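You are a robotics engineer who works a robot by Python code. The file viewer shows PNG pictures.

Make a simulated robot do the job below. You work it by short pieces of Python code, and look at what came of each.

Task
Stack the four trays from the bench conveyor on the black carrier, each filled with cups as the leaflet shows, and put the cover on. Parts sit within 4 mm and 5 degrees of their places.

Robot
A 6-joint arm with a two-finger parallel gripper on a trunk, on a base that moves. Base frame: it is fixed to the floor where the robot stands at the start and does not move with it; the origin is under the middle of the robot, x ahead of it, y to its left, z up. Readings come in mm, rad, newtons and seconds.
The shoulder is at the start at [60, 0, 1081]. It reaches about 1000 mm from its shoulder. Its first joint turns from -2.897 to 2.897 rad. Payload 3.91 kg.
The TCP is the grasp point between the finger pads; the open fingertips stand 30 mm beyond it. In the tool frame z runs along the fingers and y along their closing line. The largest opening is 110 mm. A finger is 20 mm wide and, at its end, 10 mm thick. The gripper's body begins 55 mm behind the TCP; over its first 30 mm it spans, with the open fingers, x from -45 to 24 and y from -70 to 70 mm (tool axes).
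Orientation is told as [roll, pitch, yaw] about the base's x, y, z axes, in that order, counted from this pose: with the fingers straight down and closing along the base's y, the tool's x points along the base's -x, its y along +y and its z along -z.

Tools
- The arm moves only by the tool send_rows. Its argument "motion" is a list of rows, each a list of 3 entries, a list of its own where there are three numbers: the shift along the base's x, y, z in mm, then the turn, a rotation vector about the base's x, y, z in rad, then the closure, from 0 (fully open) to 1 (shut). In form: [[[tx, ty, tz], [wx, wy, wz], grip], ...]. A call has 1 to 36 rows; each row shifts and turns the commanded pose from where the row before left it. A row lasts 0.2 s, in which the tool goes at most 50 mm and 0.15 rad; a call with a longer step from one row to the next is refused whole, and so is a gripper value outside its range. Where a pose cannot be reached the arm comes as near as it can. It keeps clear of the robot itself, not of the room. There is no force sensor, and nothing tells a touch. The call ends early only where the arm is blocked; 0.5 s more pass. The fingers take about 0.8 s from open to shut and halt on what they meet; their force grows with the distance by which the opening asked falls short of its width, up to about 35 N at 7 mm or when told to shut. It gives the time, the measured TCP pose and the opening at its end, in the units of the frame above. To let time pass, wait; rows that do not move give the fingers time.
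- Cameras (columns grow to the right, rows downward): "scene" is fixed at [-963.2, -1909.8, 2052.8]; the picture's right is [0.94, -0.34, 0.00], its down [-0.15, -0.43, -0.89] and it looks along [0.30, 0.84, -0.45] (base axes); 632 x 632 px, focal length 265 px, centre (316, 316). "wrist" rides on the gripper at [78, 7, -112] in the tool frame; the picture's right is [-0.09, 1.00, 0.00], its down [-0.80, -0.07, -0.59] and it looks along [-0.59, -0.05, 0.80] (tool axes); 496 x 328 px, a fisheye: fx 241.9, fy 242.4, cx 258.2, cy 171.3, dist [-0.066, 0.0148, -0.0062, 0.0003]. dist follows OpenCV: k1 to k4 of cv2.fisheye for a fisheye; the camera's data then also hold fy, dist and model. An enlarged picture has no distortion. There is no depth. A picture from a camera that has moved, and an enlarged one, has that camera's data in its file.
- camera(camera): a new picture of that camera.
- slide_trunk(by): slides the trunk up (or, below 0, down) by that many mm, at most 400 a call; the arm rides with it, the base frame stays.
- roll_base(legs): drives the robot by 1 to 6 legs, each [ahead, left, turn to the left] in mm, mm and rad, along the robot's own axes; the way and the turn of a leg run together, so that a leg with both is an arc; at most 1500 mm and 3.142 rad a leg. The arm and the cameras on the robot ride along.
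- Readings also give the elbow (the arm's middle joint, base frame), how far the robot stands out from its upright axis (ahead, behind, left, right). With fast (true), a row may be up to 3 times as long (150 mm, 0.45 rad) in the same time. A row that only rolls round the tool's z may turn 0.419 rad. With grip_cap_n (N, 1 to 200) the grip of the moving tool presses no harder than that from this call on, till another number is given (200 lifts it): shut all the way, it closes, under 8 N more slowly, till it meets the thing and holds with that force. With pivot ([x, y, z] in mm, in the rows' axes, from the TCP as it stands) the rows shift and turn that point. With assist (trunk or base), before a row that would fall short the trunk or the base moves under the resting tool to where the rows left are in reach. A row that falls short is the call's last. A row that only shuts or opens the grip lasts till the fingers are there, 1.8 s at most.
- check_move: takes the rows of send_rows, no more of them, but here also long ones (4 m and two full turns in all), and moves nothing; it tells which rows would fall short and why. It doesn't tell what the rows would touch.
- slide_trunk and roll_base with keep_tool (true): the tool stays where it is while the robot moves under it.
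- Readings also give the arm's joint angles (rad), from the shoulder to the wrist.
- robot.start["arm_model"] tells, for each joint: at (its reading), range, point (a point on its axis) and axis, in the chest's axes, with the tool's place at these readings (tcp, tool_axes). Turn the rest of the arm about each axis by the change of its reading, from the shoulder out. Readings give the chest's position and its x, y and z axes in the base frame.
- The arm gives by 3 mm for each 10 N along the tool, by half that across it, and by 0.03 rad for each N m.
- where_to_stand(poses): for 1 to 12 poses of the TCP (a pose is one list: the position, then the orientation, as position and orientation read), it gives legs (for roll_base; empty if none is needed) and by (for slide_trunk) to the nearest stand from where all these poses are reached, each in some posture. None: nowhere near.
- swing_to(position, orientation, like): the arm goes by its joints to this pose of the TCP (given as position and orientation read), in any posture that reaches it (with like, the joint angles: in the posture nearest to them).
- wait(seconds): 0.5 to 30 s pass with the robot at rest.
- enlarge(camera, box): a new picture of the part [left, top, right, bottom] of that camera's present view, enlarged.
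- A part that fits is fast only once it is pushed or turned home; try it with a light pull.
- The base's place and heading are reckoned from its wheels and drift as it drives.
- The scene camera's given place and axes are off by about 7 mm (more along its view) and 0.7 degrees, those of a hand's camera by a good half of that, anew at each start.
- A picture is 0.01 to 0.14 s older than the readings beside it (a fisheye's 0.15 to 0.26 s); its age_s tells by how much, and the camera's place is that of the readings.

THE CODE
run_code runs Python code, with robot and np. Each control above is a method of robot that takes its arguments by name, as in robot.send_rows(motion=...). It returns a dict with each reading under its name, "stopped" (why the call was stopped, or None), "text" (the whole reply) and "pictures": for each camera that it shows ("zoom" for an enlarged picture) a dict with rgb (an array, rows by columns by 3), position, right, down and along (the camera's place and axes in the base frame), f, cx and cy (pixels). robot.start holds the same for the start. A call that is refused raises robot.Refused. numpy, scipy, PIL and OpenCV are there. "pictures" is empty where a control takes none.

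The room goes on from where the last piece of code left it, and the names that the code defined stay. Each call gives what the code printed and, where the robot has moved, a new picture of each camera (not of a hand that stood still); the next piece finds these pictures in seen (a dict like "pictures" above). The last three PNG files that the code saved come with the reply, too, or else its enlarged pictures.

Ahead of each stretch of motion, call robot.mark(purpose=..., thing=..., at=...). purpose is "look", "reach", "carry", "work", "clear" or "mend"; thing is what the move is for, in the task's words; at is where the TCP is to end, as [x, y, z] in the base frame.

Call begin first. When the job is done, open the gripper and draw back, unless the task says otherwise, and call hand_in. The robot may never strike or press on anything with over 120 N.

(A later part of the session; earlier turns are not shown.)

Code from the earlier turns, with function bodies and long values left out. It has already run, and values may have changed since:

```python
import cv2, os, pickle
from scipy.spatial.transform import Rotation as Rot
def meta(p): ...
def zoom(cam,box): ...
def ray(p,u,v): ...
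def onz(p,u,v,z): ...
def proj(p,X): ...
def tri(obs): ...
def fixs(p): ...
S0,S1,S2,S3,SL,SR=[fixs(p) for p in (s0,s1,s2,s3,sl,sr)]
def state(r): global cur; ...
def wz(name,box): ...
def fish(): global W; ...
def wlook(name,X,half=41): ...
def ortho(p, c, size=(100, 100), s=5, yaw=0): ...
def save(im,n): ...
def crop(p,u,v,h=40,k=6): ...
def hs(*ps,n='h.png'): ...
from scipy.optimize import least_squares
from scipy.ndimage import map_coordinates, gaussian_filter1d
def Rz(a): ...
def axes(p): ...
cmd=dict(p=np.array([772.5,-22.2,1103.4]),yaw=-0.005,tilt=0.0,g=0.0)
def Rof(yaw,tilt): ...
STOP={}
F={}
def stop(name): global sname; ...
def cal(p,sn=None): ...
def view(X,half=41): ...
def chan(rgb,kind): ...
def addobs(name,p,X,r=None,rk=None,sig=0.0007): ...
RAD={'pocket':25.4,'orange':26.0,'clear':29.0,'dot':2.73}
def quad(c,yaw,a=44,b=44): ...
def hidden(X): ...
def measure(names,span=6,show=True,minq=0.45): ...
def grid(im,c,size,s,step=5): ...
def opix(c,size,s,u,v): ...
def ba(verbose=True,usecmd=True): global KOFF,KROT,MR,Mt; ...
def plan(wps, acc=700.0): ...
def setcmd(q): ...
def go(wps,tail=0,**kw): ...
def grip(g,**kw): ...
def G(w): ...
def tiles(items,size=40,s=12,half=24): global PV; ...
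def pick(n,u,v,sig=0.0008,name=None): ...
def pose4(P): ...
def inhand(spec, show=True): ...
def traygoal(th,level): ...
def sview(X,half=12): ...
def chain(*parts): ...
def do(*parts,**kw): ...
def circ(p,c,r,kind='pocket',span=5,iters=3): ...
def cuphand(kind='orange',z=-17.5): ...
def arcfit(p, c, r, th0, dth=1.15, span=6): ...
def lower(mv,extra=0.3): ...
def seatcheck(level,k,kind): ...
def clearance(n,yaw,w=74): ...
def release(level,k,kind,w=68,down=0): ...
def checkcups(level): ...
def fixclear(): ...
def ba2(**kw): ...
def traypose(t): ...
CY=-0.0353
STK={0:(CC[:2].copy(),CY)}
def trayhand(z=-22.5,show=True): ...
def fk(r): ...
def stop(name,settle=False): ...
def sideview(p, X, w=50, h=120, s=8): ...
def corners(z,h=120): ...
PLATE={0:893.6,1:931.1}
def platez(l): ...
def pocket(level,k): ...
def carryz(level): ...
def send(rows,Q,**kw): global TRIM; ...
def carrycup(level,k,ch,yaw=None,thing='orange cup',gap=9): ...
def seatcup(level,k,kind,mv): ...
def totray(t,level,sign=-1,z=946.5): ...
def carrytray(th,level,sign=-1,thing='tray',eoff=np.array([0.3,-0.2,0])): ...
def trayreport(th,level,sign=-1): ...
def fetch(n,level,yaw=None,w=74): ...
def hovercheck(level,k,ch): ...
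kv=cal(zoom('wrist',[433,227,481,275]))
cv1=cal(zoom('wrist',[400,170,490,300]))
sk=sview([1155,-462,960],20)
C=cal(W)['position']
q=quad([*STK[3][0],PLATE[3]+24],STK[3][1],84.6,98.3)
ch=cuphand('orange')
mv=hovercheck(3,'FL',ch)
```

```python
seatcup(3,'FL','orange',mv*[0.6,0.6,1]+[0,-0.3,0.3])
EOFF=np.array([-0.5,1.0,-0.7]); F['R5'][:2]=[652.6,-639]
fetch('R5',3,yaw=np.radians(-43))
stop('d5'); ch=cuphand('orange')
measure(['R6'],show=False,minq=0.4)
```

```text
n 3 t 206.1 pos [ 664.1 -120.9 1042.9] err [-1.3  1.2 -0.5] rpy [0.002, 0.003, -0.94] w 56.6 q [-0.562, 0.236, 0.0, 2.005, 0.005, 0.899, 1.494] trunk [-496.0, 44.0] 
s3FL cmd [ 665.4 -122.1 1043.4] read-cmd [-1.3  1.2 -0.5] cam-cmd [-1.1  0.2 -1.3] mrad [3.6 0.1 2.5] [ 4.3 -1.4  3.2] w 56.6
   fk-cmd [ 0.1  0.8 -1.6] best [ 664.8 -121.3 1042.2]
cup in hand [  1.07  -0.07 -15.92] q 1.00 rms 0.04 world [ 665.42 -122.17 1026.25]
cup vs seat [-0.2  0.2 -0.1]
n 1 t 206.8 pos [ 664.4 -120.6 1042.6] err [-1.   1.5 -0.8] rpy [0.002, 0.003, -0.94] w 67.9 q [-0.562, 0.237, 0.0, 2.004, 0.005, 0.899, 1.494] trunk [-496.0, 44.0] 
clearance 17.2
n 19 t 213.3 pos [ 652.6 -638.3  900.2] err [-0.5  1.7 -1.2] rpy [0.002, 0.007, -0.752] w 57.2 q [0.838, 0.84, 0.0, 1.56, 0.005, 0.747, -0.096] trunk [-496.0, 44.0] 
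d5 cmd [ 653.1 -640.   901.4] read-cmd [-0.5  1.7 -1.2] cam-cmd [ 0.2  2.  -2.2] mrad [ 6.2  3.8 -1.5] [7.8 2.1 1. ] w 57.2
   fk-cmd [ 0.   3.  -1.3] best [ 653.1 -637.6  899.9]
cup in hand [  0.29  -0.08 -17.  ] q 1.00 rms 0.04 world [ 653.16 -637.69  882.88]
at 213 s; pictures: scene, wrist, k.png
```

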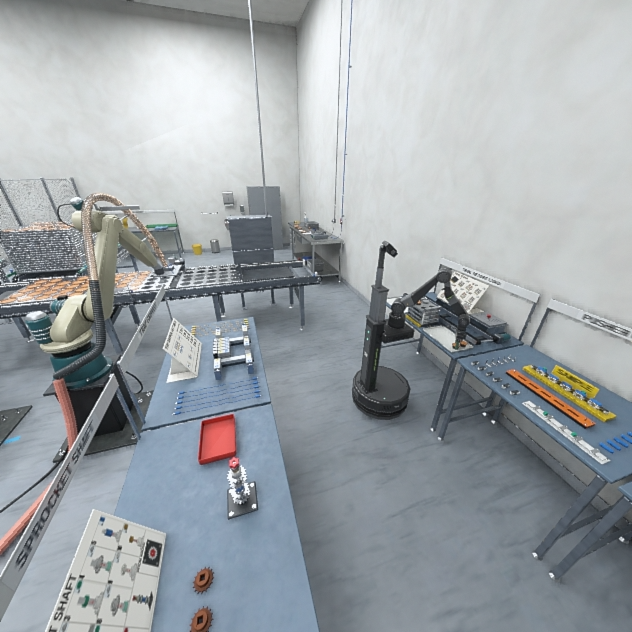

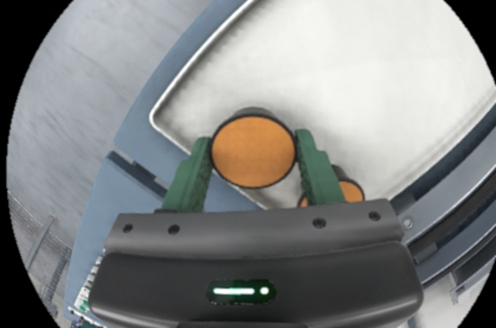

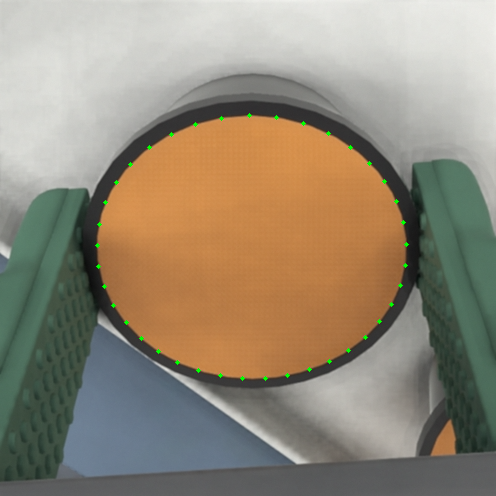

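```python
EOFF=np.array([-0.6,0.7,-1.2])
seat=carrycup(3,'FR',ch)
stop('d6',True); mv=hovercheck(3,'FR',ch); checkcups(3)
```

```text
n 16 t 217.5 pos [ 662.3 -208.8 1061.7] err [-0.5  1.2 -2.8] rpy [0.0, 0.005, -0.751] w 57.2 q [-0.295, 0.152, 0.0, 2.028, 0.003, 0.963, 1.038] trunk [-496.0, 44.0] 
d6 cmd [ 662.8 -210.  1064.5] read-cmd [-0.5  1.2 -2.7] cam-cmd [-0.   2.  -3.4] mrad [ 2.   2.2 -0.5] [3.7 0.3 1.4] w 57.2
   fk-cmd [-0.1  2.4 -3.9] best [ 662.7 -208.  1061. ]
target pocket [ 662.4 -209.8 1007.3] vs map [-0.  -0.3  0. ] q 1.00 offset [ -0.4  -1.6 -17.7] track [-0.2  2.  -3.5]
 placed 3 BL clear on plane [1.  0.4 0. ] by size [1.  0.4 0. ] q 0.74 rms 0.00
 placed 3 FL orange on plane [0.5 0.7 0. ] by size [0.5 0.7 0. ] q 1.00 rms 0.03
at 218 s; pictures: scene, wrist, p.png
```

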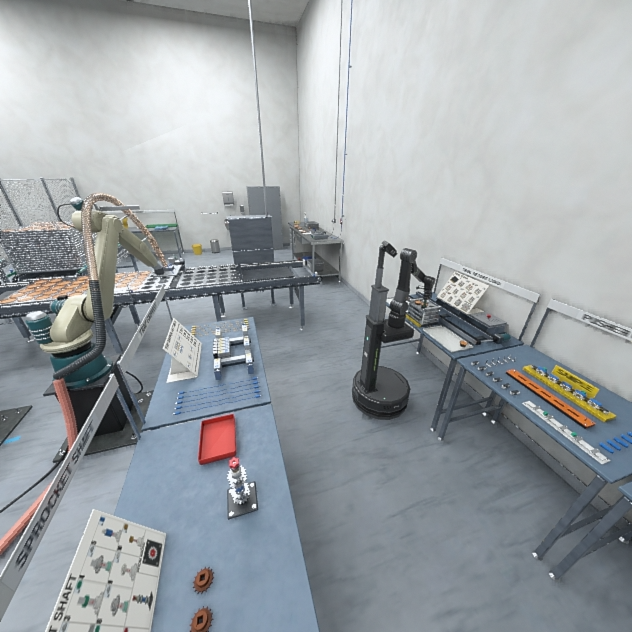

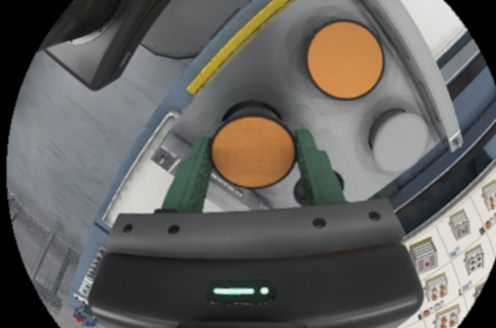

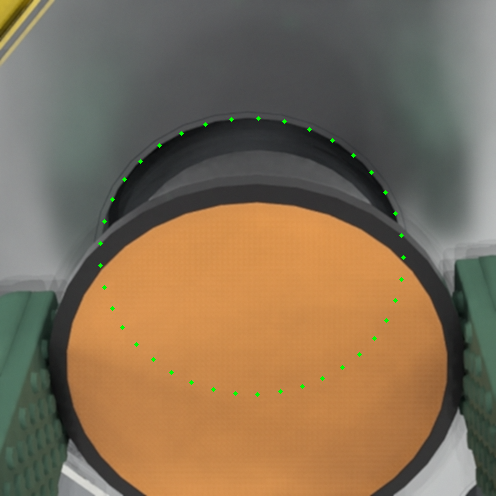

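```python
seatcup(3,'FR','orange',mv+[0.2,-0.3,0.3])
EOFF=np.array([-0.3,1.5,-1.0])
fetch('R6',3)
stop('d7'); ch=cuphand('orange')
```

```text
n 3 t 218.9 pos [ 662.  -209.9 1044.5] err [-0.5  1.  -0.4] rpy [0.0, 0.005, -0.751] w 57.3 q [-0.288, 0.19, 0.0, 2.054, 0.003, 0.899, 1.031] trunk [-496.0, 44.0] 
s3FR cmd [ 662.5 -210.9 1044.9] read-cmd [-0.5  1.  -0.4] cam-cmd [-0.1  0.1 -1.9] mrad [ 3.4  3.7 -0.5] [4.2 1.7 0.9] w 57.3
   fk-cmd [ 0.4  0.7 -1.7] best [ 662.6 -210.3 1043.4]
cup in hand [  0.38  -0.08 -16.99] q 1.00 rms 0.04 world [ 662.77 -210.55 1026.43]
cup vs seat [ 0.4 -1.   0.1]
n 1 t 219.7 pos [ 662.1 -209.8 1044.3] err [-0.4  1.1 -0.6] rpy [0.002, 0.005, -0.751] w 68.1 q [-0.288, 0.19, 0.0, 2.054, 0.003, 0.897, 1.031] trunk [-496.0, 44.0] 
clearance 99.0
n 17 t 226.0 pos [ 734.  -632.3  903. ] err [0.6 1.4 1.3] rpy [0.001, 0.005, -0.748] w 56.6 q [0.717, 0.897, 0.0, 1.414, -0.002, 0.834, 0.026] trunk [-496.0, 44.0] 
d7 cmd [ 733.4 -633.7  901.7] read-cmd [0.6 1.4 1.3] cam-cmd [0.4 1.  0.4] mrad [4.1 3.  2.5] [5.1 3.3 4.6] w 56.6
   fk-cmd [-0.1  3.2  1.3] best [ 733.6 -631.5  902.8]
cup in hand [  0.    -0.06 -19.56] q 1.00 rms 0.04 world [ 733.53 -631.44  883.22]
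at 226 s; pictures: scene, wrist, k.png
```

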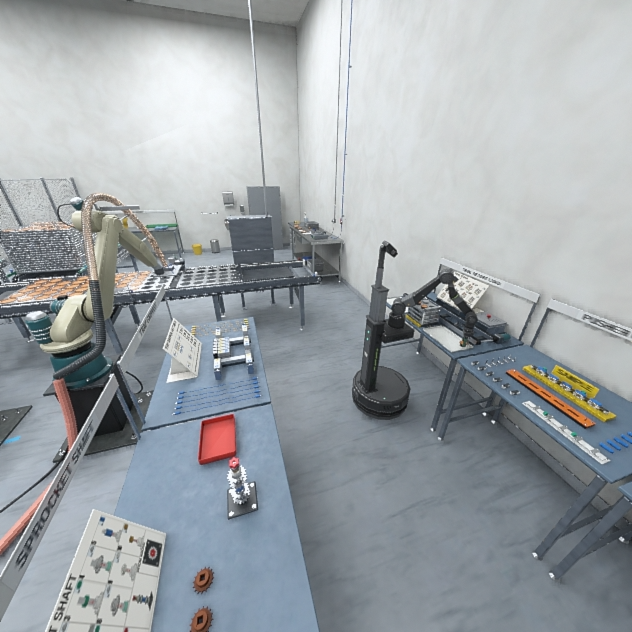

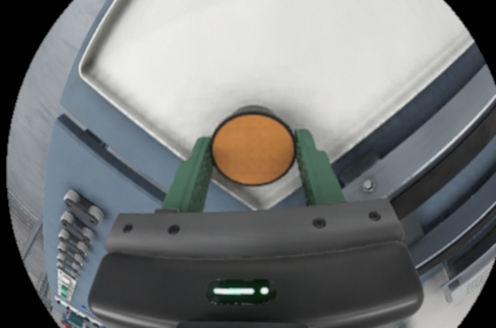

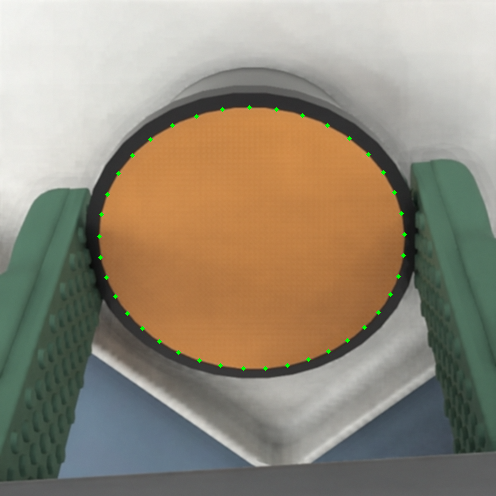

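```python
EOFF=np.array([-0.6,1.2,-1.5])
seat=carrycup(3,'BR',ch)
stop('d8',True); mv=hovercheck(3,'BR',ch); checkcups(3)
q=quad([*STK[3][0],PLATE[3]+24],STK[3][1],84.6,98.3)
tiles({'t4BL':q['BL'],'t4FR':q['FR']})
```

```text
n 16 t 230.3 pos [ 751.4 -212.1 1068.4] err [1.2 1.9 1. ] rpy [0.001, 0.005, -0.748] w 56.6 q [-0.216, 0.328, 0.0, 1.792, 0.003, 1.023, 0.958] trunk [-496.0, 44.0] 
d8 cmd [ 750.2 -214.  1067.4] read-cmd [1.2 2.  1. ] cam-cmd [-0.5  1.5 -0.6] mrad [2.8 1.5 2.5] [4.6 3.5 1.6] w 56.6
   fk-cmd [1.  1.7 0.2] best [ 750.9 -212.2 1067.6]
target pocket [ 750.4 -213.3 1007.3] vs map [ 0.9 -0.5  0. ] q 1.00 offset [ -0.4  -1.2 -21.7] track [0.7 1.7 0.2]
 placed 3 BL clear on plane [1.  0.4 0. ] by size [0.8 0.3 0.6] q 0.74 rms 0.00
 placed 3 FR orange on plane [ 0.2 -0.9  0. ] by size [ 0.2 -0.9 -0.1] q 1.00 rms 0.03
['t4BL', 't4FR']
at 231 s; pictures: scene, wrist, p.png, h.png
```

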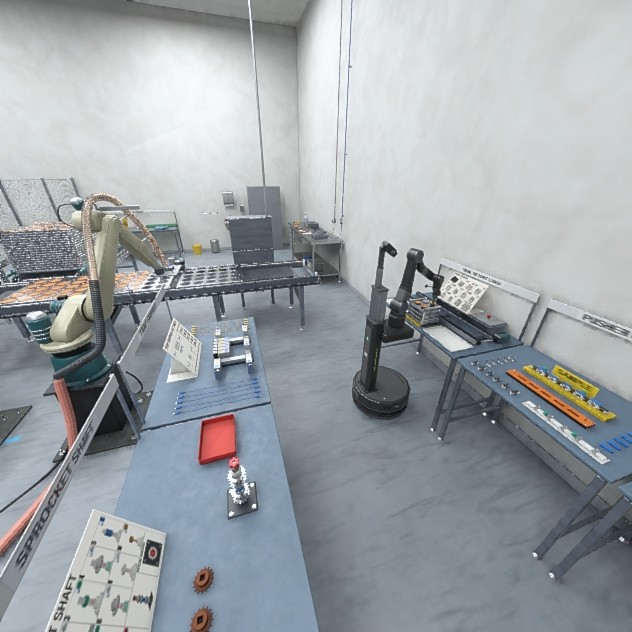

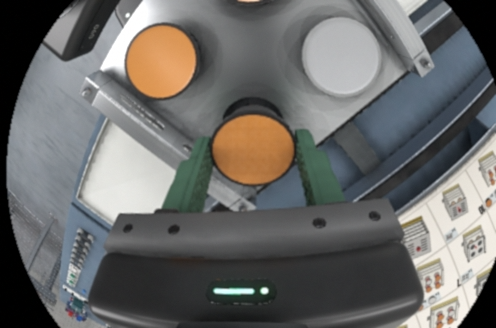

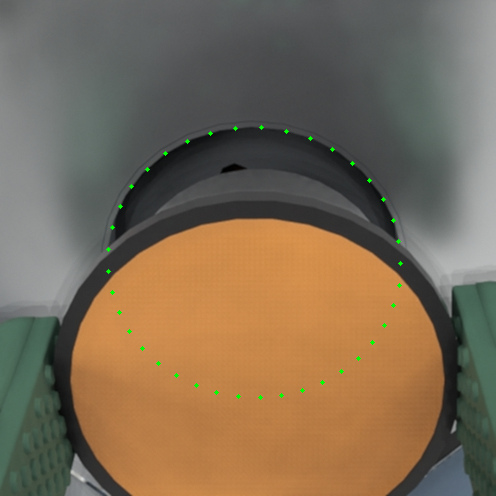

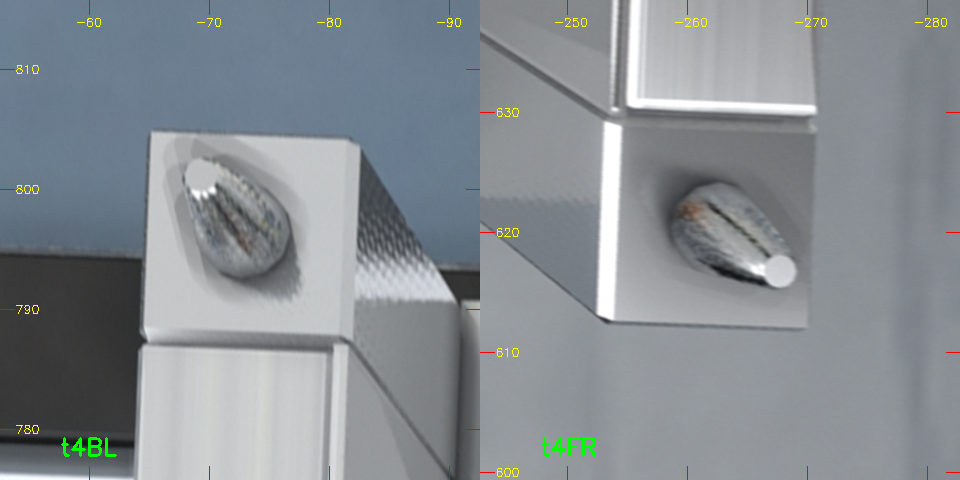

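```python
seatcup(3,'BR','orange',mv+[0,-0.2,0.5])
STK[3]=(np.array([707.8,-167.6]),CY-0.002)
sk2=sview([1155,-462,950],24)
sk2c=dict(sk); sk2c['position']=sk['position']+[3.5,4,0]
K,e=tri([(kv,224,253),(sk2c,332,304)]); print('knob top',K,e)
B,e=tri([(kv,125,155),(sk2c,321,349)]); print('stem base',B,e)
print('slot ends',[onz(kv,u,v,B[2]) for u,v in[(196,20),(224,63),(247,100),(269,134),(289,166)]])
th_=np.linspace(0,6.283,50); U=np.c_[np.cos(th_),np.sin(th_),0*th_]
im=cv2.resize(kv['rgb'],None,fx=2,fy=2,interpolation=cv2.INTER_CUBIC)
for dz,r_,col in((0,14,(0,255,0)),(-2,16,(0,0,255)),(-15,16,(255,255,0)),(B[2]-K[2],7.5,(0,255,255))):
    for a in proj(kv,K+[0,0,dz]+r_*U): cv2.circle(im,(int(a[0]*2+.5),int(a[1]*2+.5)),2,col,-1)
save(im,'c.png'); save(sk2['rgb'],'s.png')
c0=np.array([B[0],B[1],B[2]]); s2c=dict(sk2); s2c['position']=sk2['position']+[3.5,4,0]
save(np.hstack([grid(ortho(p,c0,(260,300),2.6),c0,(260,300),2.6,50) for p in(cv1,s2c)]),'o.png')
```

```text
n 3 t 231.7 pos [ 750.1 -212.4 1045.7] err [-0.1  2.  -0.1] rpy [-0.001, 0.005, -0.748] w 56.7 q [-0.216, 0.363, 0.0, 1.822, 0.003, 0.958, 0.956] trunk [-496.0, 44.0] 
s3BR cmd [ 750.2 -214.4 1045.8] read-cmd [-0.1  2.  -0.1] cam-cmd [0.3 1.7 1.1] mrad [2.7 4.3 2.5] [2.9 3.9 3.1] w 56.7
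   fk-cmd [0.2 2.  0.6] best [ 750.3 -212.5 1046.3]
cup in hand [  0.06  -0.05 -19.55] q 1.00 rms 0.04 world [ 750.25 -212.52 1026.75]
cup vs seat [0.7 0.3 0.4]
n 1 t 232.5 pos [ 749.1 -212.6 1046.3] err [-1.1  1.8  0.5] rpy [-0.001, 0.005, -0.748] w 67.9 q [-0.215, 0.365, 0.0, 1.824, 0.003, 0.956, 0.956] trunk [-496.0, 44.0] 
knob top [1146.  -474.   980.6] [1.9, 1.9]
stem base [1150.  -473.8  951.5] [1.9, 1.9]
slot ends [array([1100.9, -441.1,  951.5]), array([1126.5, -441.9,  951.5]), array([1150.8, -442.8,  951.5]), array([1176. , -443.5,  951.5]), array([1202.1, -444.5,  951.5])]
at 233 s; pictures: scene, wrist, c.png, s.png, o.png
```

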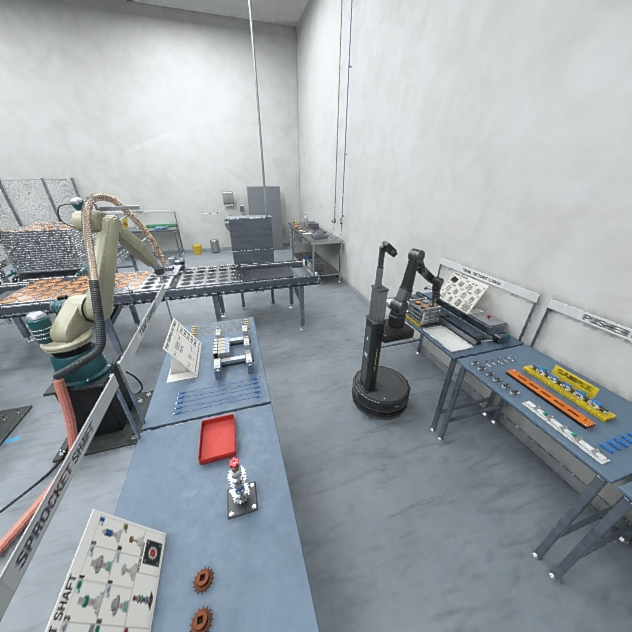

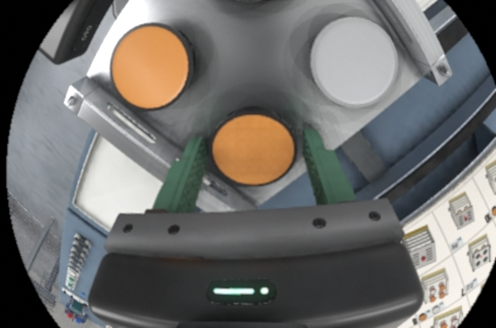

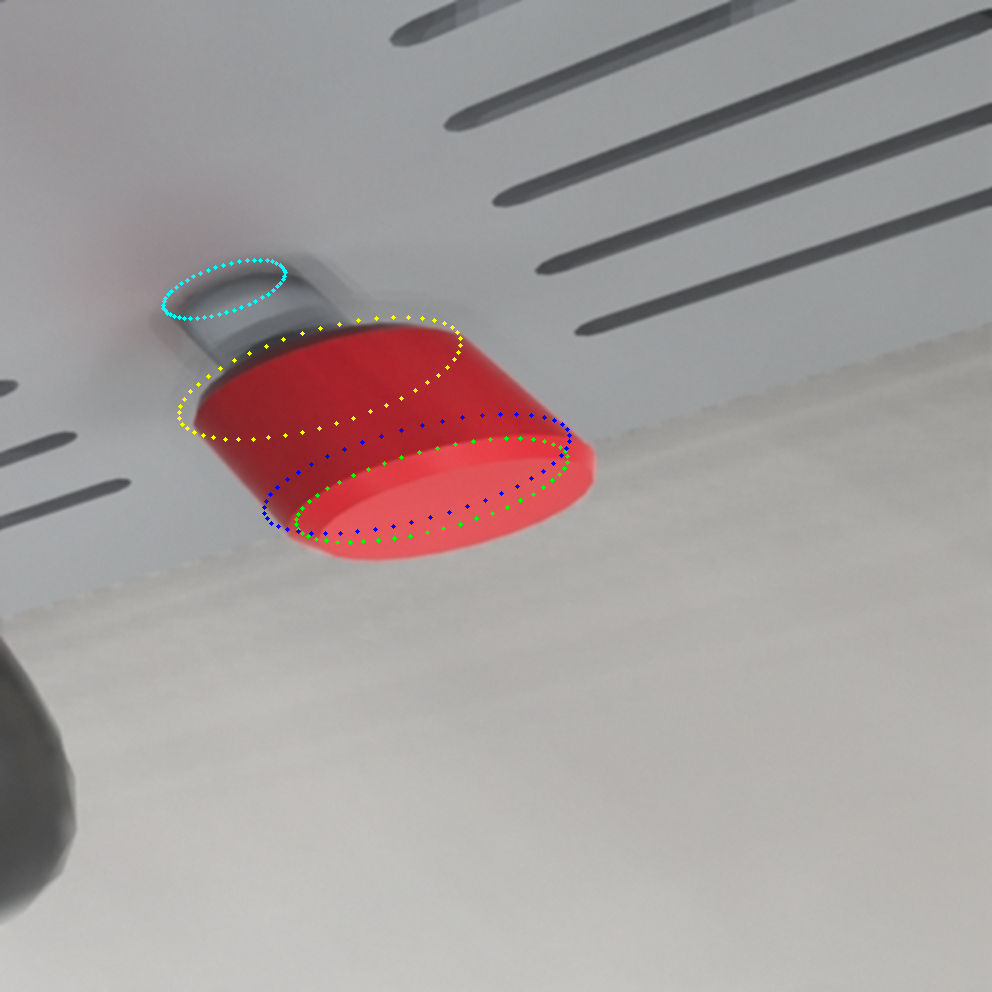

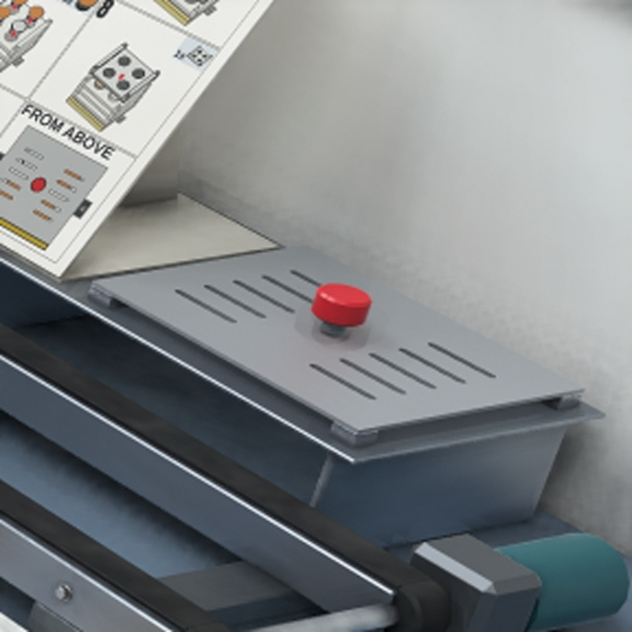

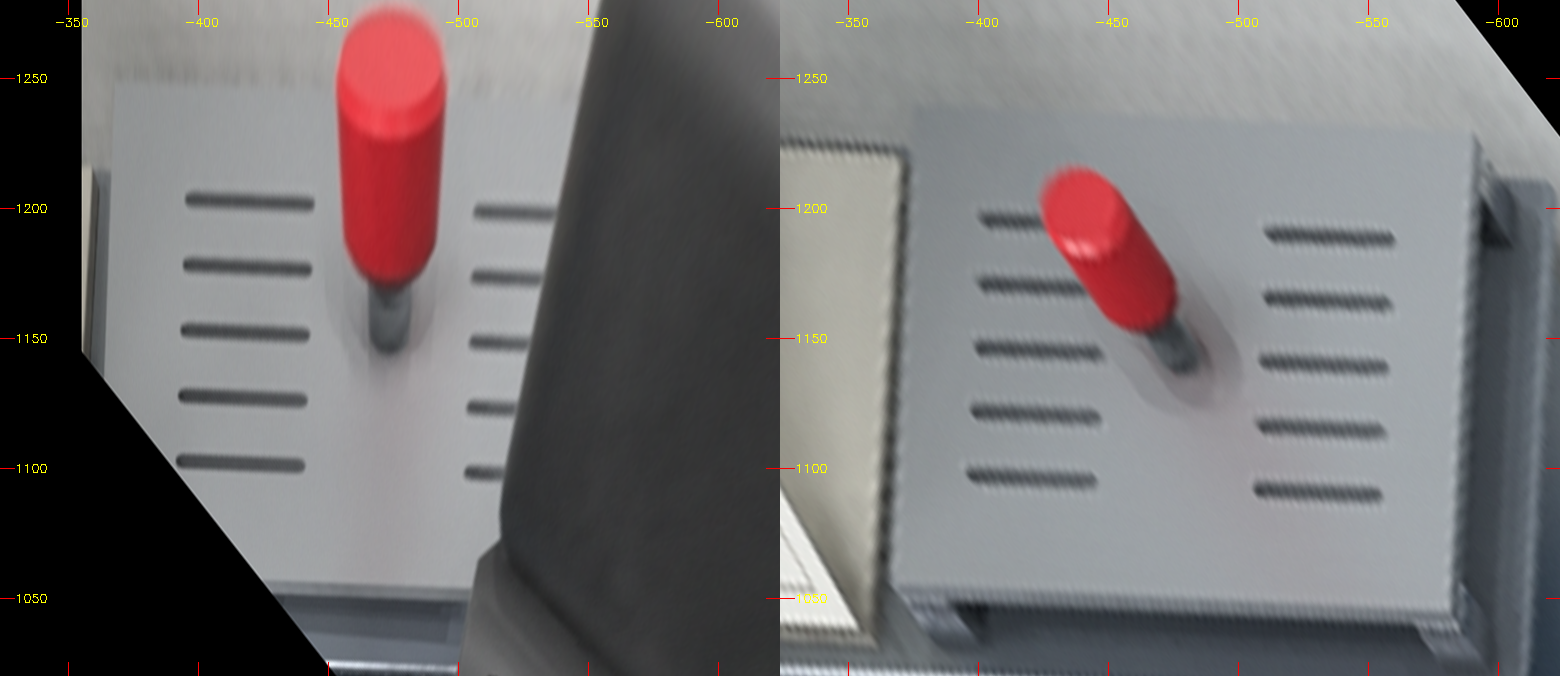

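```python
slc=dict(SL); slc['position']=SL['position']+[3.5,4,0]
for u,v in((602,197),(361,511)):
    o,d=ray(slc,u,v)
    for yy in(-350,-360,-370): print((u,v),o+d*(yy-o[1])/d[1])
CVC=np.array([1145,-473.5,953.7]); TILT=np.radians(15); HY=np.radians(-12)
kg=np.r_[CVC[:2],989.5]-Rz(HY).apply([4,0,0]); p0=cmd['p']
wps=[dict(p=[p0[0],p0[1],1092],v=160,b=22),dict(p=[965,-458,1082],yaw=HY,tilt=TILT*0.7,g=G(62),v=230,b=70),dict(p=kg+[0,0,48],tilt=TILT,g=G(60),v=180)]
rows,Q=plan(wps); print(len(rows),robot.check_move(motion=rows+[[[0,0,-48],[0,0,0],0.5]])['text'])
```

```text
(602, 197) [1206.8 -350.  1199.4]
(602, 197) [1192.9 -360.  1204.9]
(602, 197) [1179.  -370.  1210.4]
(361, 511) [1044.8 -350.   947.5]
(361, 511) [1031.9 -360.   954.7]
(361, 511) [1019.  -370.   961.8]
16 every row is in reach
at 233 s; pictures: scene, wrist
```

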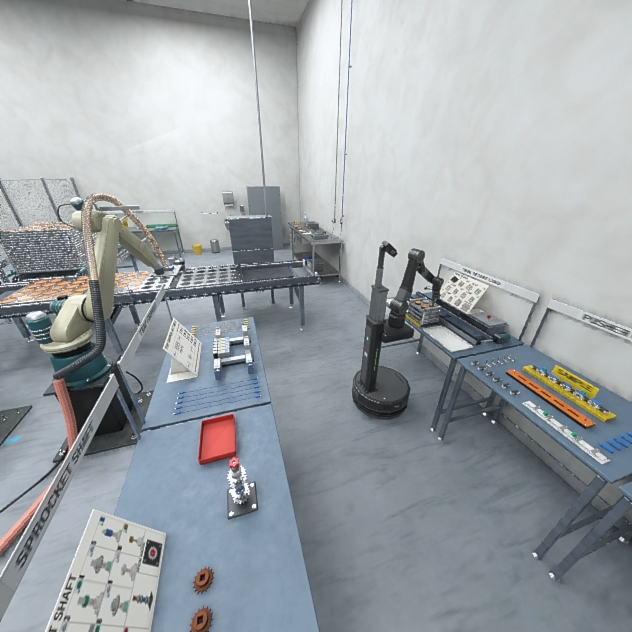

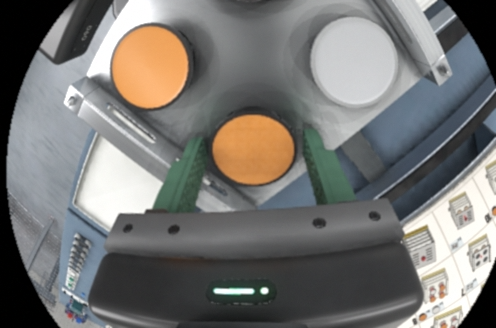

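```python
stop('e0'); checkcups(3)
robot.mark(purpose='reach',thing='cover',at=kg.round().tolist())
go(wps,grip_cap_n=200)
stop('e1',True)
kv2=view([1145,-473.5,975],45)
ca=cal(zoom('wrist',[130,20,390,215]))
c0=CVC.copy(); save(grid(ortho(ca,c0,(260,300),4),c0,(260,300),4,50),'o.png'); save(kv2['rgb'],'k.png')
```

```text
e0 cmd [ 750.2 -214.4 1045.8] read-cmd [-1.1  1.8  0.5] cam-cmd [ 0.6  1.6 -0.5] mrad [2.7 4.3 2.5] [3.7 2.6 3.9] w 67.9
   fk-cmd [-0.3  1.5 -0.7] best [ 749.9 -212.8 1045.4]
 placed 3 BL clear on plane [-0.2  0.9  0. ] by size [-0.2  0.9  0. ] q 0.74 rms 0.00
 placed 3 FR orange on plane [-0.8 -0.5  0. ] by size [-0.8 -0.6 -0.2] q 1.00 rms 0.04
 placed 3 BR orange on plane [-0.   0.2  0. ] by size [-0.   0.2 -0. ] q 1.00 rms 0.04
n 16 t 237.6 pos [1142.  -470.9 1039.5] err [0.9 1.8 2. ] rpy [-0.002, -0.259, -0.211] w 59.4 q [0.22, 1.218, 0.0, 0.319, 0.002, 1.344, -0.014] trunk [-496.0, 44.0] 
e1 cmd [1141.1 -472.7 1037.5] read-cmd [0.9 1.8 1.7] cam-cmd [0.1 2.4 0.9] mrad [-0.9  5.1 -2.1] [-0.8  3.8  0.3] w 59.4
   fk-cmd [-1.1  4.   2.1] best [1140.8 -469.6 1039.2]
at 238 s; pictures: scene, wrist, o.png, k.png
```

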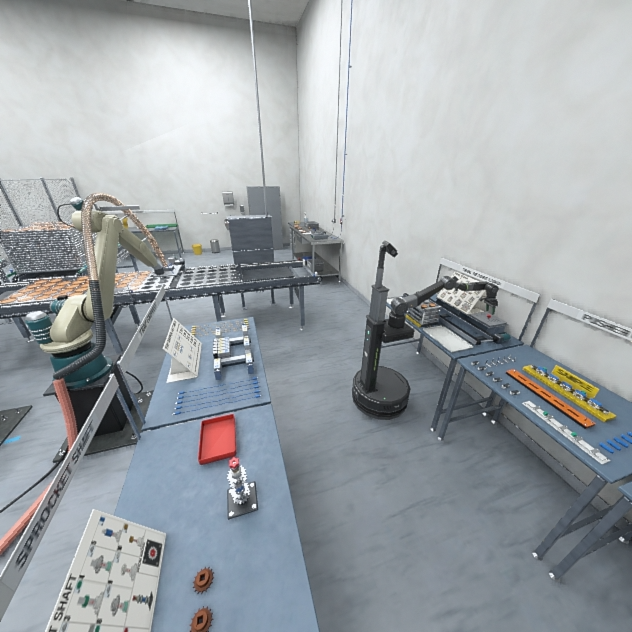

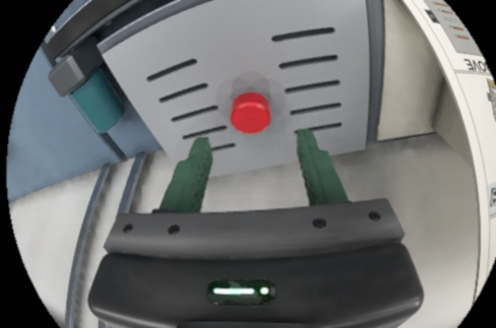

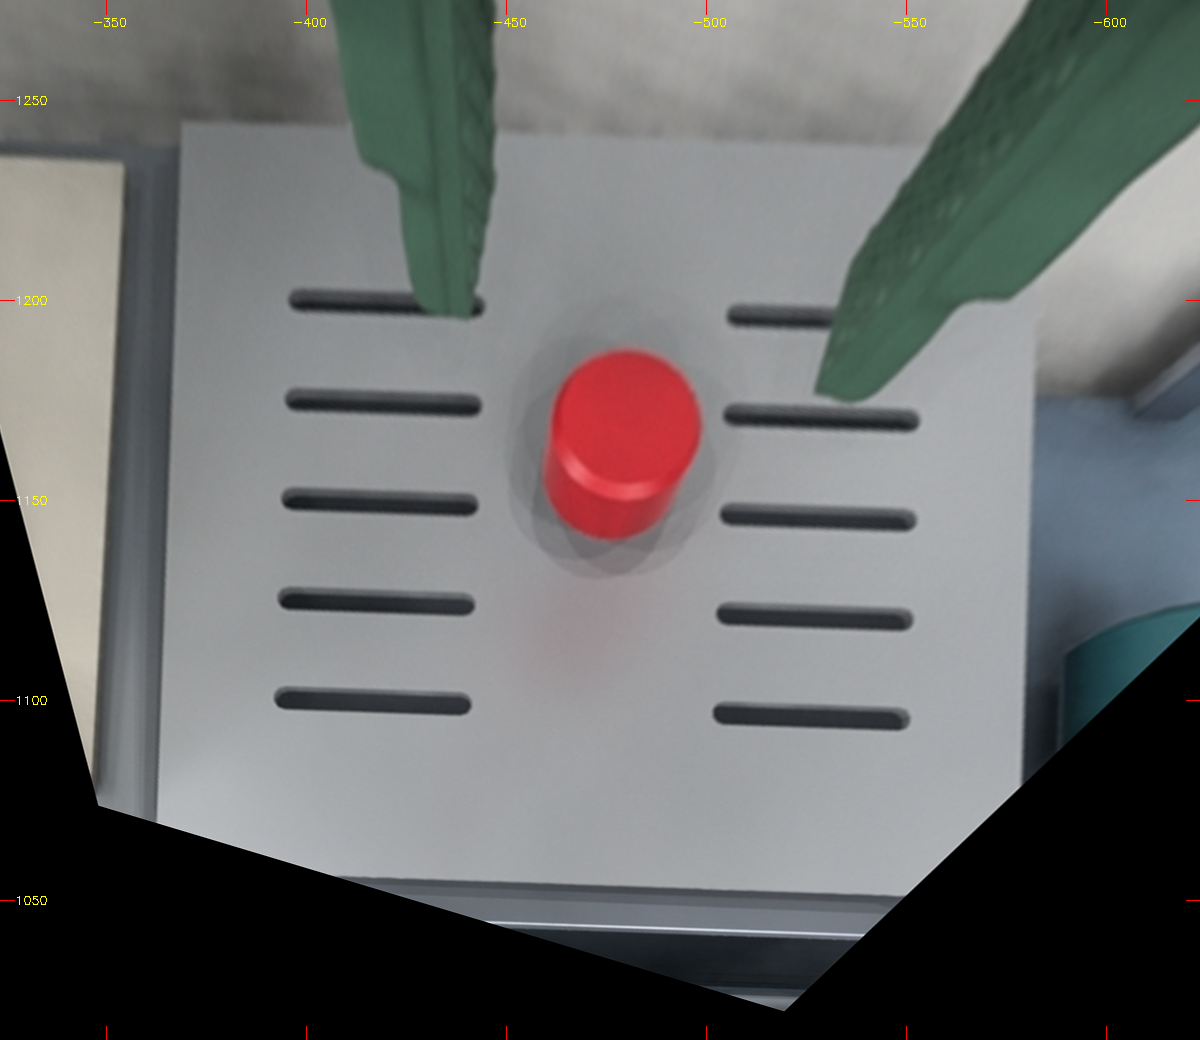

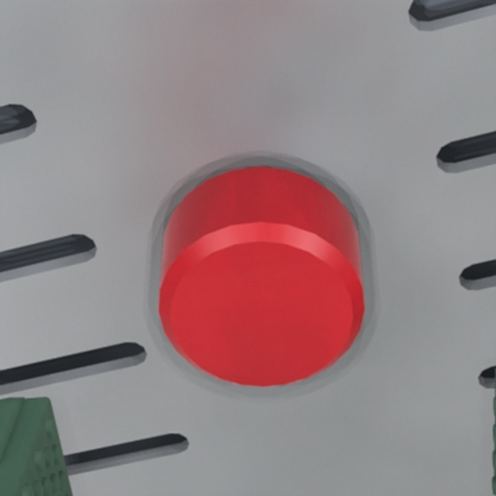

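```python
robot.mark(purpose='reach',thing='cover',at=[1143,-473,990])
p0=cmd['p'].copy()
go([dict(p=p0+[2.4,-1.9,-25],g=G(50),v=90,b=5),dict(p=p0+[2.4,-1.9,-48.4],v=55)])
stop('e2',True)
def coverfit(x0,free=False,box=[100,0,420,200]):
    # fits the slots' outlines; x0 = centre, rotation vector
    ps=[cal(zoom('wrist',b)) for b in([118,22,238,152],[258,8,378,138])]
    pts=[];nr=[];side=[]
    for sy in(-1,1):
        for ix in(-2,-1,0,1):
            for t in np.linspace(-20,20,9):
                for sx in(-1,1): pts.append([ix*25.05+sx*2.65,sy*54.8+t,0]); nr.append([sx,0,0]); side.append(sy)
            for e in(-1,1):
                for a in np.linspace(-1.1,1.1,7): n=np.array([np.sin(a),e*np.cos(a),0]); pts.append(np.array([ix*25.05,sy*54.8+e*21.9,0])+2.65*n); nr.append(n); side.append(sy)
    pts,nr,side=np.array(pts),np.array(nr,float),np.array(side); x=np.array(x0,float)
    for span in(3.0,1.5,1.0):
        R=Rot.from_rotvec(x[3:]); tt=np.arange(-span,span,0.05); obs=[]
        for p,sy in zip(ps,(-1,1)):
            I=p['rgb'].astype(float).mean(2); Gn=p['rgb'][...,1].astype(float)-p['rgb'][...,0]
            for P,n in zip(pts[side==sy],nr[side==sy]):
                Xw=x[:3]+R.apply(P)
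                if R.apply(n)@(p['position']-Xw)<-5: continue   # only edges that hide the slot's wall
                uv=proj(p,x[:3]+R.apply(P+np.outer(tt,n)))
                if uv.min()<2 or uv.max()>493 or abs(map_coordinates(Gn,uv.T[::-1],order=1)).max()>18: continue
                g=abs(gaussian_filter1d(map_coordinates(I,uv.T[::-1],order=1),4,order=1)); k=g.argmax()
                if g[k]>0.6 and 1<k<len(tt)-2: obs.append((P,n,*ray(p,*uv[k])))
        P,N,O,D=[np.array(a) for a in zip(*obs)]
        def res(y):
            Ri=Rot.from_rotvec(y[3:]).inv(); o=Ri.apply(O-y[:3]); d=Ri.apply(D); H=o-d*(o[:,2]/d[:,2])[:,None]
            return np.r_[((H-P)*N).sum(1)/0.15,y[3:5]/(0.05 if free else 0.002)]
        s=least_squares(res,x,loss='cauchy',x_scale=[1,1,1,.01,.01,.01]); x=s.x
    r=res(x)[:-2]; S=STOP[sname]; xh=np.r_[S['R'].inv().apply(x[:3]-S['p']),(S['R'].inv()*Rot.from_rotvec(x[3:])).as_rotvec()]
    print('cover',x[:3],'mrad',1e3*x[3:],'n',len(r),'inl %.2f'%(abs(r)<2).mean(),'from TCP',x[:3]-S['p'],'in hand',xh[:3],1e3*xh[3:])
    ims=[]
    for p in ps:
        im=cv2.resize(p['rgb'],None,fx=1.5,fy=1.5)
        for a in proj(p,x[:3]+Rot.from_rotvec(x[3:]).apply(pts)): cv2.circle(im,(int(a[0]*1.5+.7),int(a[1]*1.5+.7)),1,(0,255,0),-1)
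        ims.append(im)
    save(np.hstack(ims),'v.png'); return x,xh
cx,cxh=coverfit([1147.3,-473.2,954,0,0,-0.033])
```

```text
n 4 t 239.4 pos [1141.2 -472.6  987.8] err [-2.3  2.  -1.3] rpy [0.0, -0.257, -0.211] w 49.4 q [0.223, 1.257, 0.0, 0.379, 0.003, 1.246, -0.017] trunk [-496.0, 44.0] 
e2 cmd [1143.5 -474.6  989.1] read-cmd [-2.8  1.8 -1.5] cam-cmd [-1.3  2.1 -1.6] mrad [ 1.   4.7 -1.6] [ 2.1  4.3 -0.8] w 49.4
   fk-cmd [-2.8  3.5  0.1] best [1141.1 -471.9  988.4]
cover [1147.9 -473.2  952.9] mrad [  2.2   4.6 -34.8] n 79 inl 0.99 from TCP [  6.8  -1.3 -35.4] in hand [ -2.3   0.1 -36. ] [ 23.8 261.3 174.7]
at 240 s; pictures: scene, wrist, v.png
```

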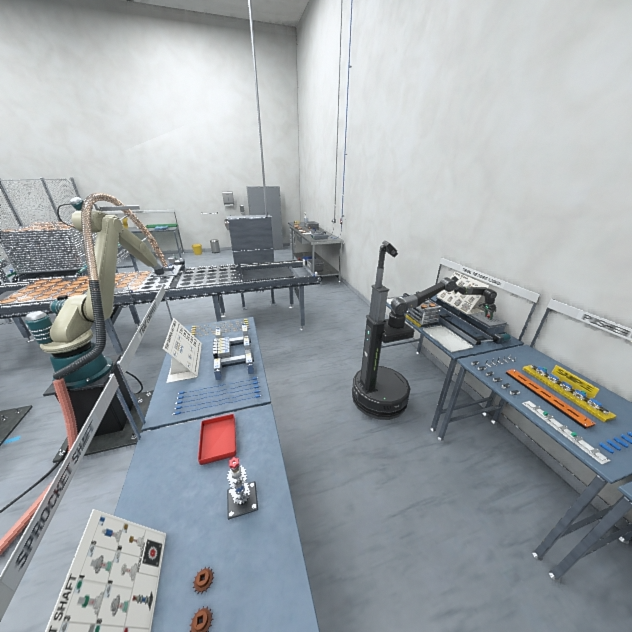

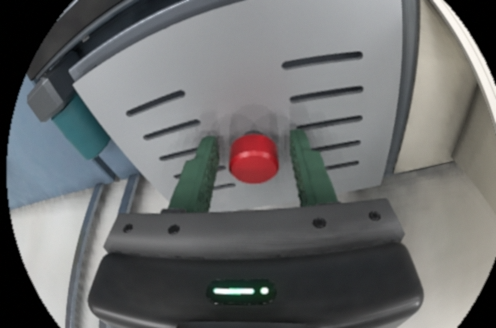

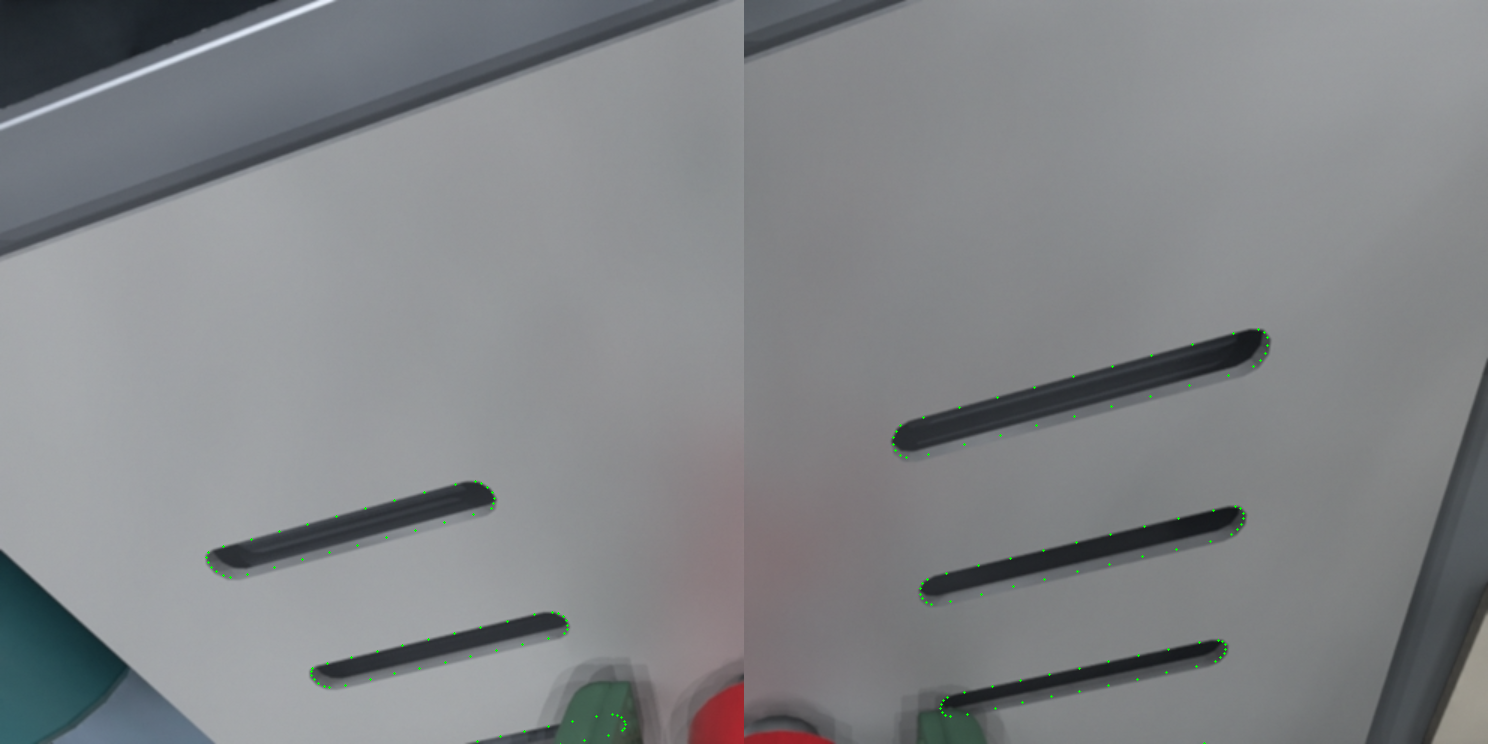

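```python
grip(1.0,grip_cap_n=200)
stop('e3'); cx,cxh=coverfit(cx)
# foot height from the scene camera: plate's top corner and foot's lower corner at the front right
f1_=sview([1051,-577,948],10); save(f1_['rgb'],'s.png')
im,ac=sideview(f1_,np.array([1050,-578,950.])+[-3.5,-4,0],80,50,12); save(im,'s2.png')
```

```text
n 1 t 240.8 pos [1140.9 -472.7  987.5] err [-2.6  1.9 -1.6] rpy [0.0, -0.257, -0.21] w 31.4 q [0.223, 1.257, 0.0, 0.379, 0.003, 1.248, -0.017] trunk [-496.0, 44.0] 
e3 cmd [1143.5 -474.6  989.1] read-cmd [-2.6  1.9 -1.6] cam-cmd [-1.   2.2 -1.6] mrad [ 1.   4.7 -0.6] [ 2.9  5.8 -0.7] w 31.4
   fk-cmd [-3.   3.5 -0.5] best [1141.1 -471.8  988.1]
cover [1147.3 -473.2  952.6] mrad [  1.    3.3 -34.4] n 83 inl 0.99 from TCP [  6.2  -1.4 -35.4] in hand [ -2.8  -0.1 -35.9] [ 22.3 259.1 174.7]
at 241 s; pictures: scene, wrist, v.png, s.png, s2.png
```

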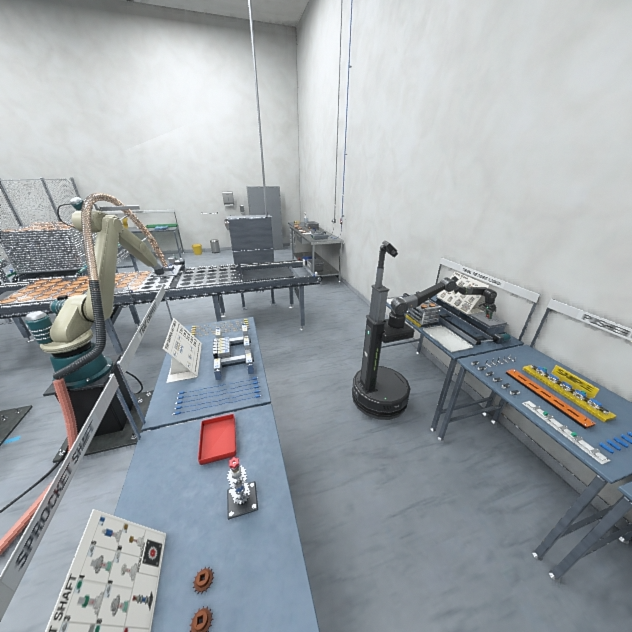

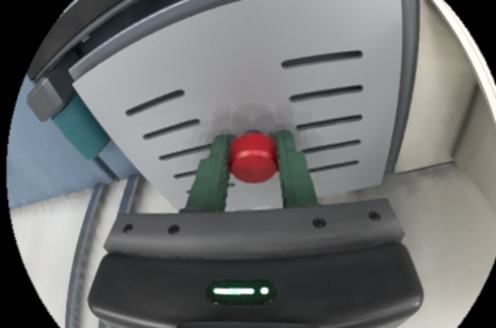

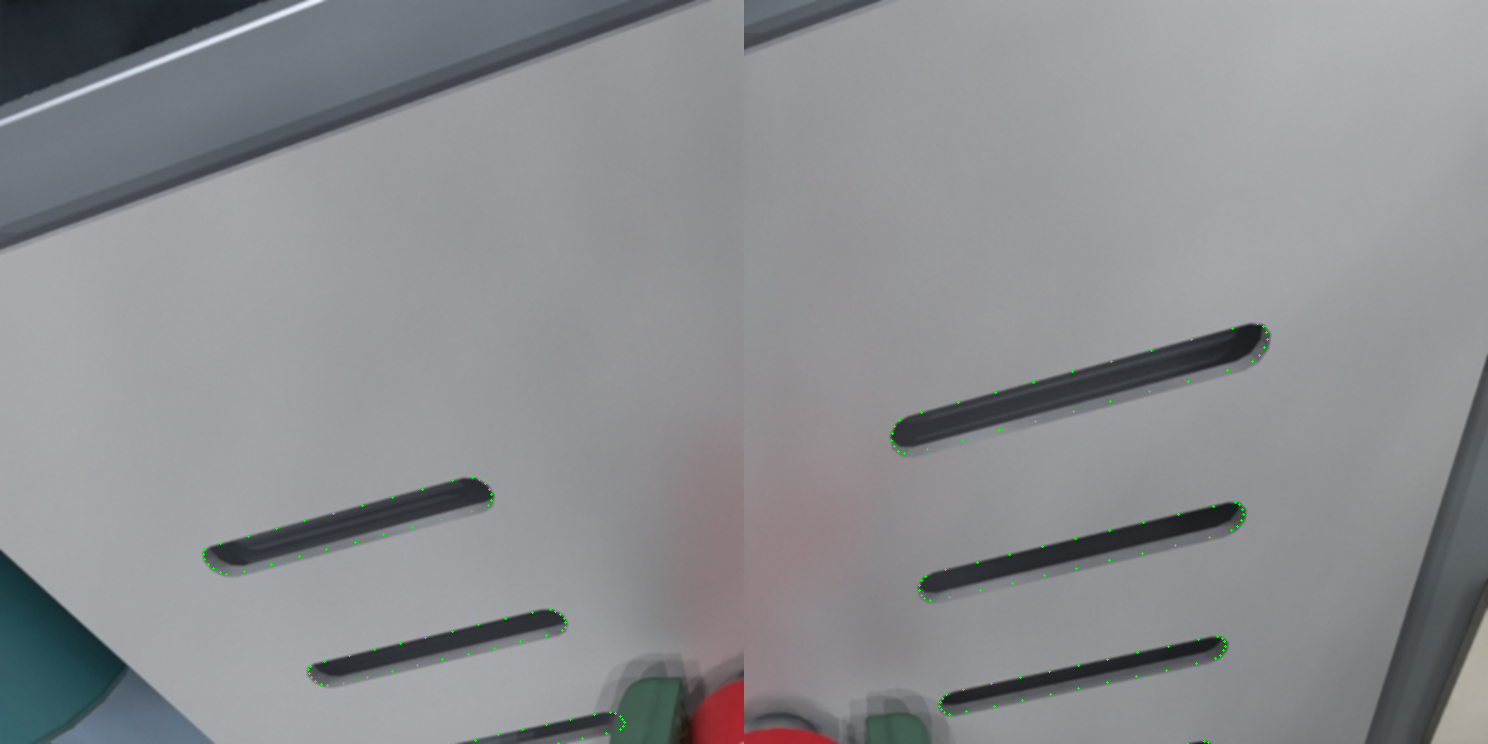

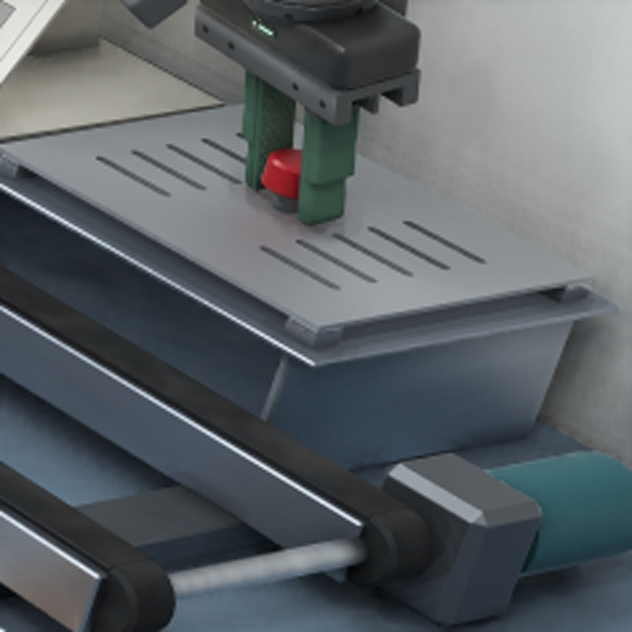

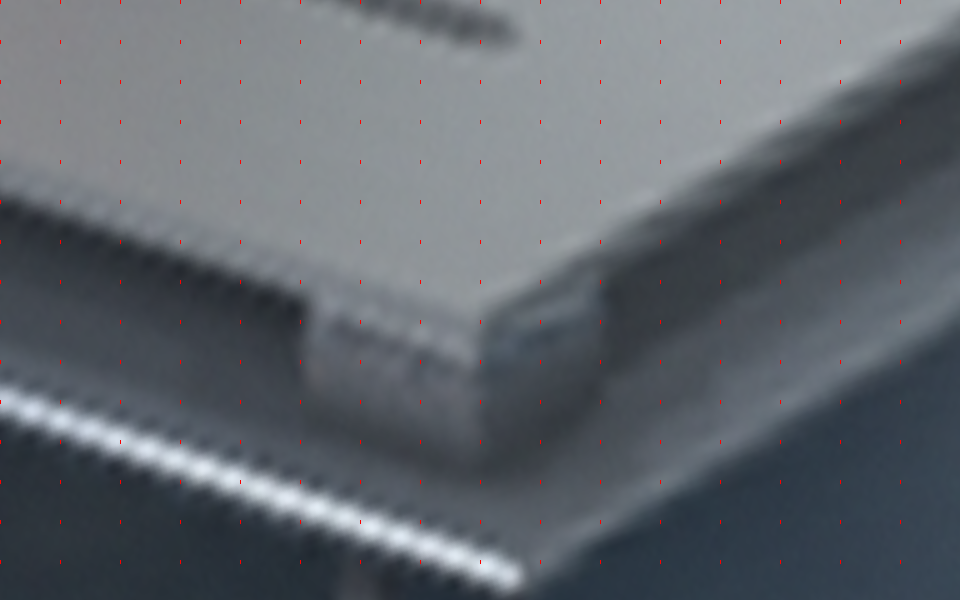

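```python
p0=cmd['p'].copy(); cg=np.array([702.0,-166.7,1043.3+35.4])
wps=[dict(p=p0+[0,0,14],v=50,b=5),dict(p=p0+[-22,-14,44],v=110,b=18),dict(p=[925,-484,1112],v=190,b=55),dict(p=[cg[0]+0.8,cg[1]-1.0,1116],yaw=HY-0.003,v=190,b=14),dict(p=cg+[0.8,-1.0,16.5],v=45)]
rows,Q=plan(wps,acc=450); print(len(rows),robot.check_move(motion=rows)['text'])
robot.mark(purpose='carry',thing='cover',at=cg.round().tolist())
send(rows,Q)
stop('e4',True); S=STOP['e4']
x0=np.r_[S['p']+S['R'].apply(cxh[:3]),(S['R']*Rot.from_rotvec(cxh[3:])).as_rotvec()]
cx,cxh2=coverfit(x0,free=True)
corners(150,90)
```

```text
21 every row is in reach
n 21 t 245.5 pos [ 700.9 -165.6 1094.3] err [-1.9  2.1 -0.9] rpy [0.0, -0.262, -0.212] w 31.1 q [-0.492, 0.096, 0.0, 2.033, -0.229, 0.824, 0.838] trunk [-496.0, 44.0] 
e4 cmd [ 702.8 -167.7 1095.2] read-cmd [-1.5  2.4 -1.4] cam-cmd [-1.9  2.1 -1. ] mrad [-0.5 -2.2  0.4] [-0.5  1.3  3.4] w 31.1
   fk-cmd [-1.   3.9 -1.5] best [ 701.4 -164.6 1093.9]
cover [ 707.8 -166.  1059.5] mrad [  62.8 -102.3   -0.8] n 60 inl 0.58 from TCP [  6.3  -1.4 -34.3] in hand [ -2.7  -0.  -34.9] [100.5 165.9 198.2]
[ 0.7 -0.7  0. ]
at 246 s; pictures: scene, wrist, v.png, s.png
```

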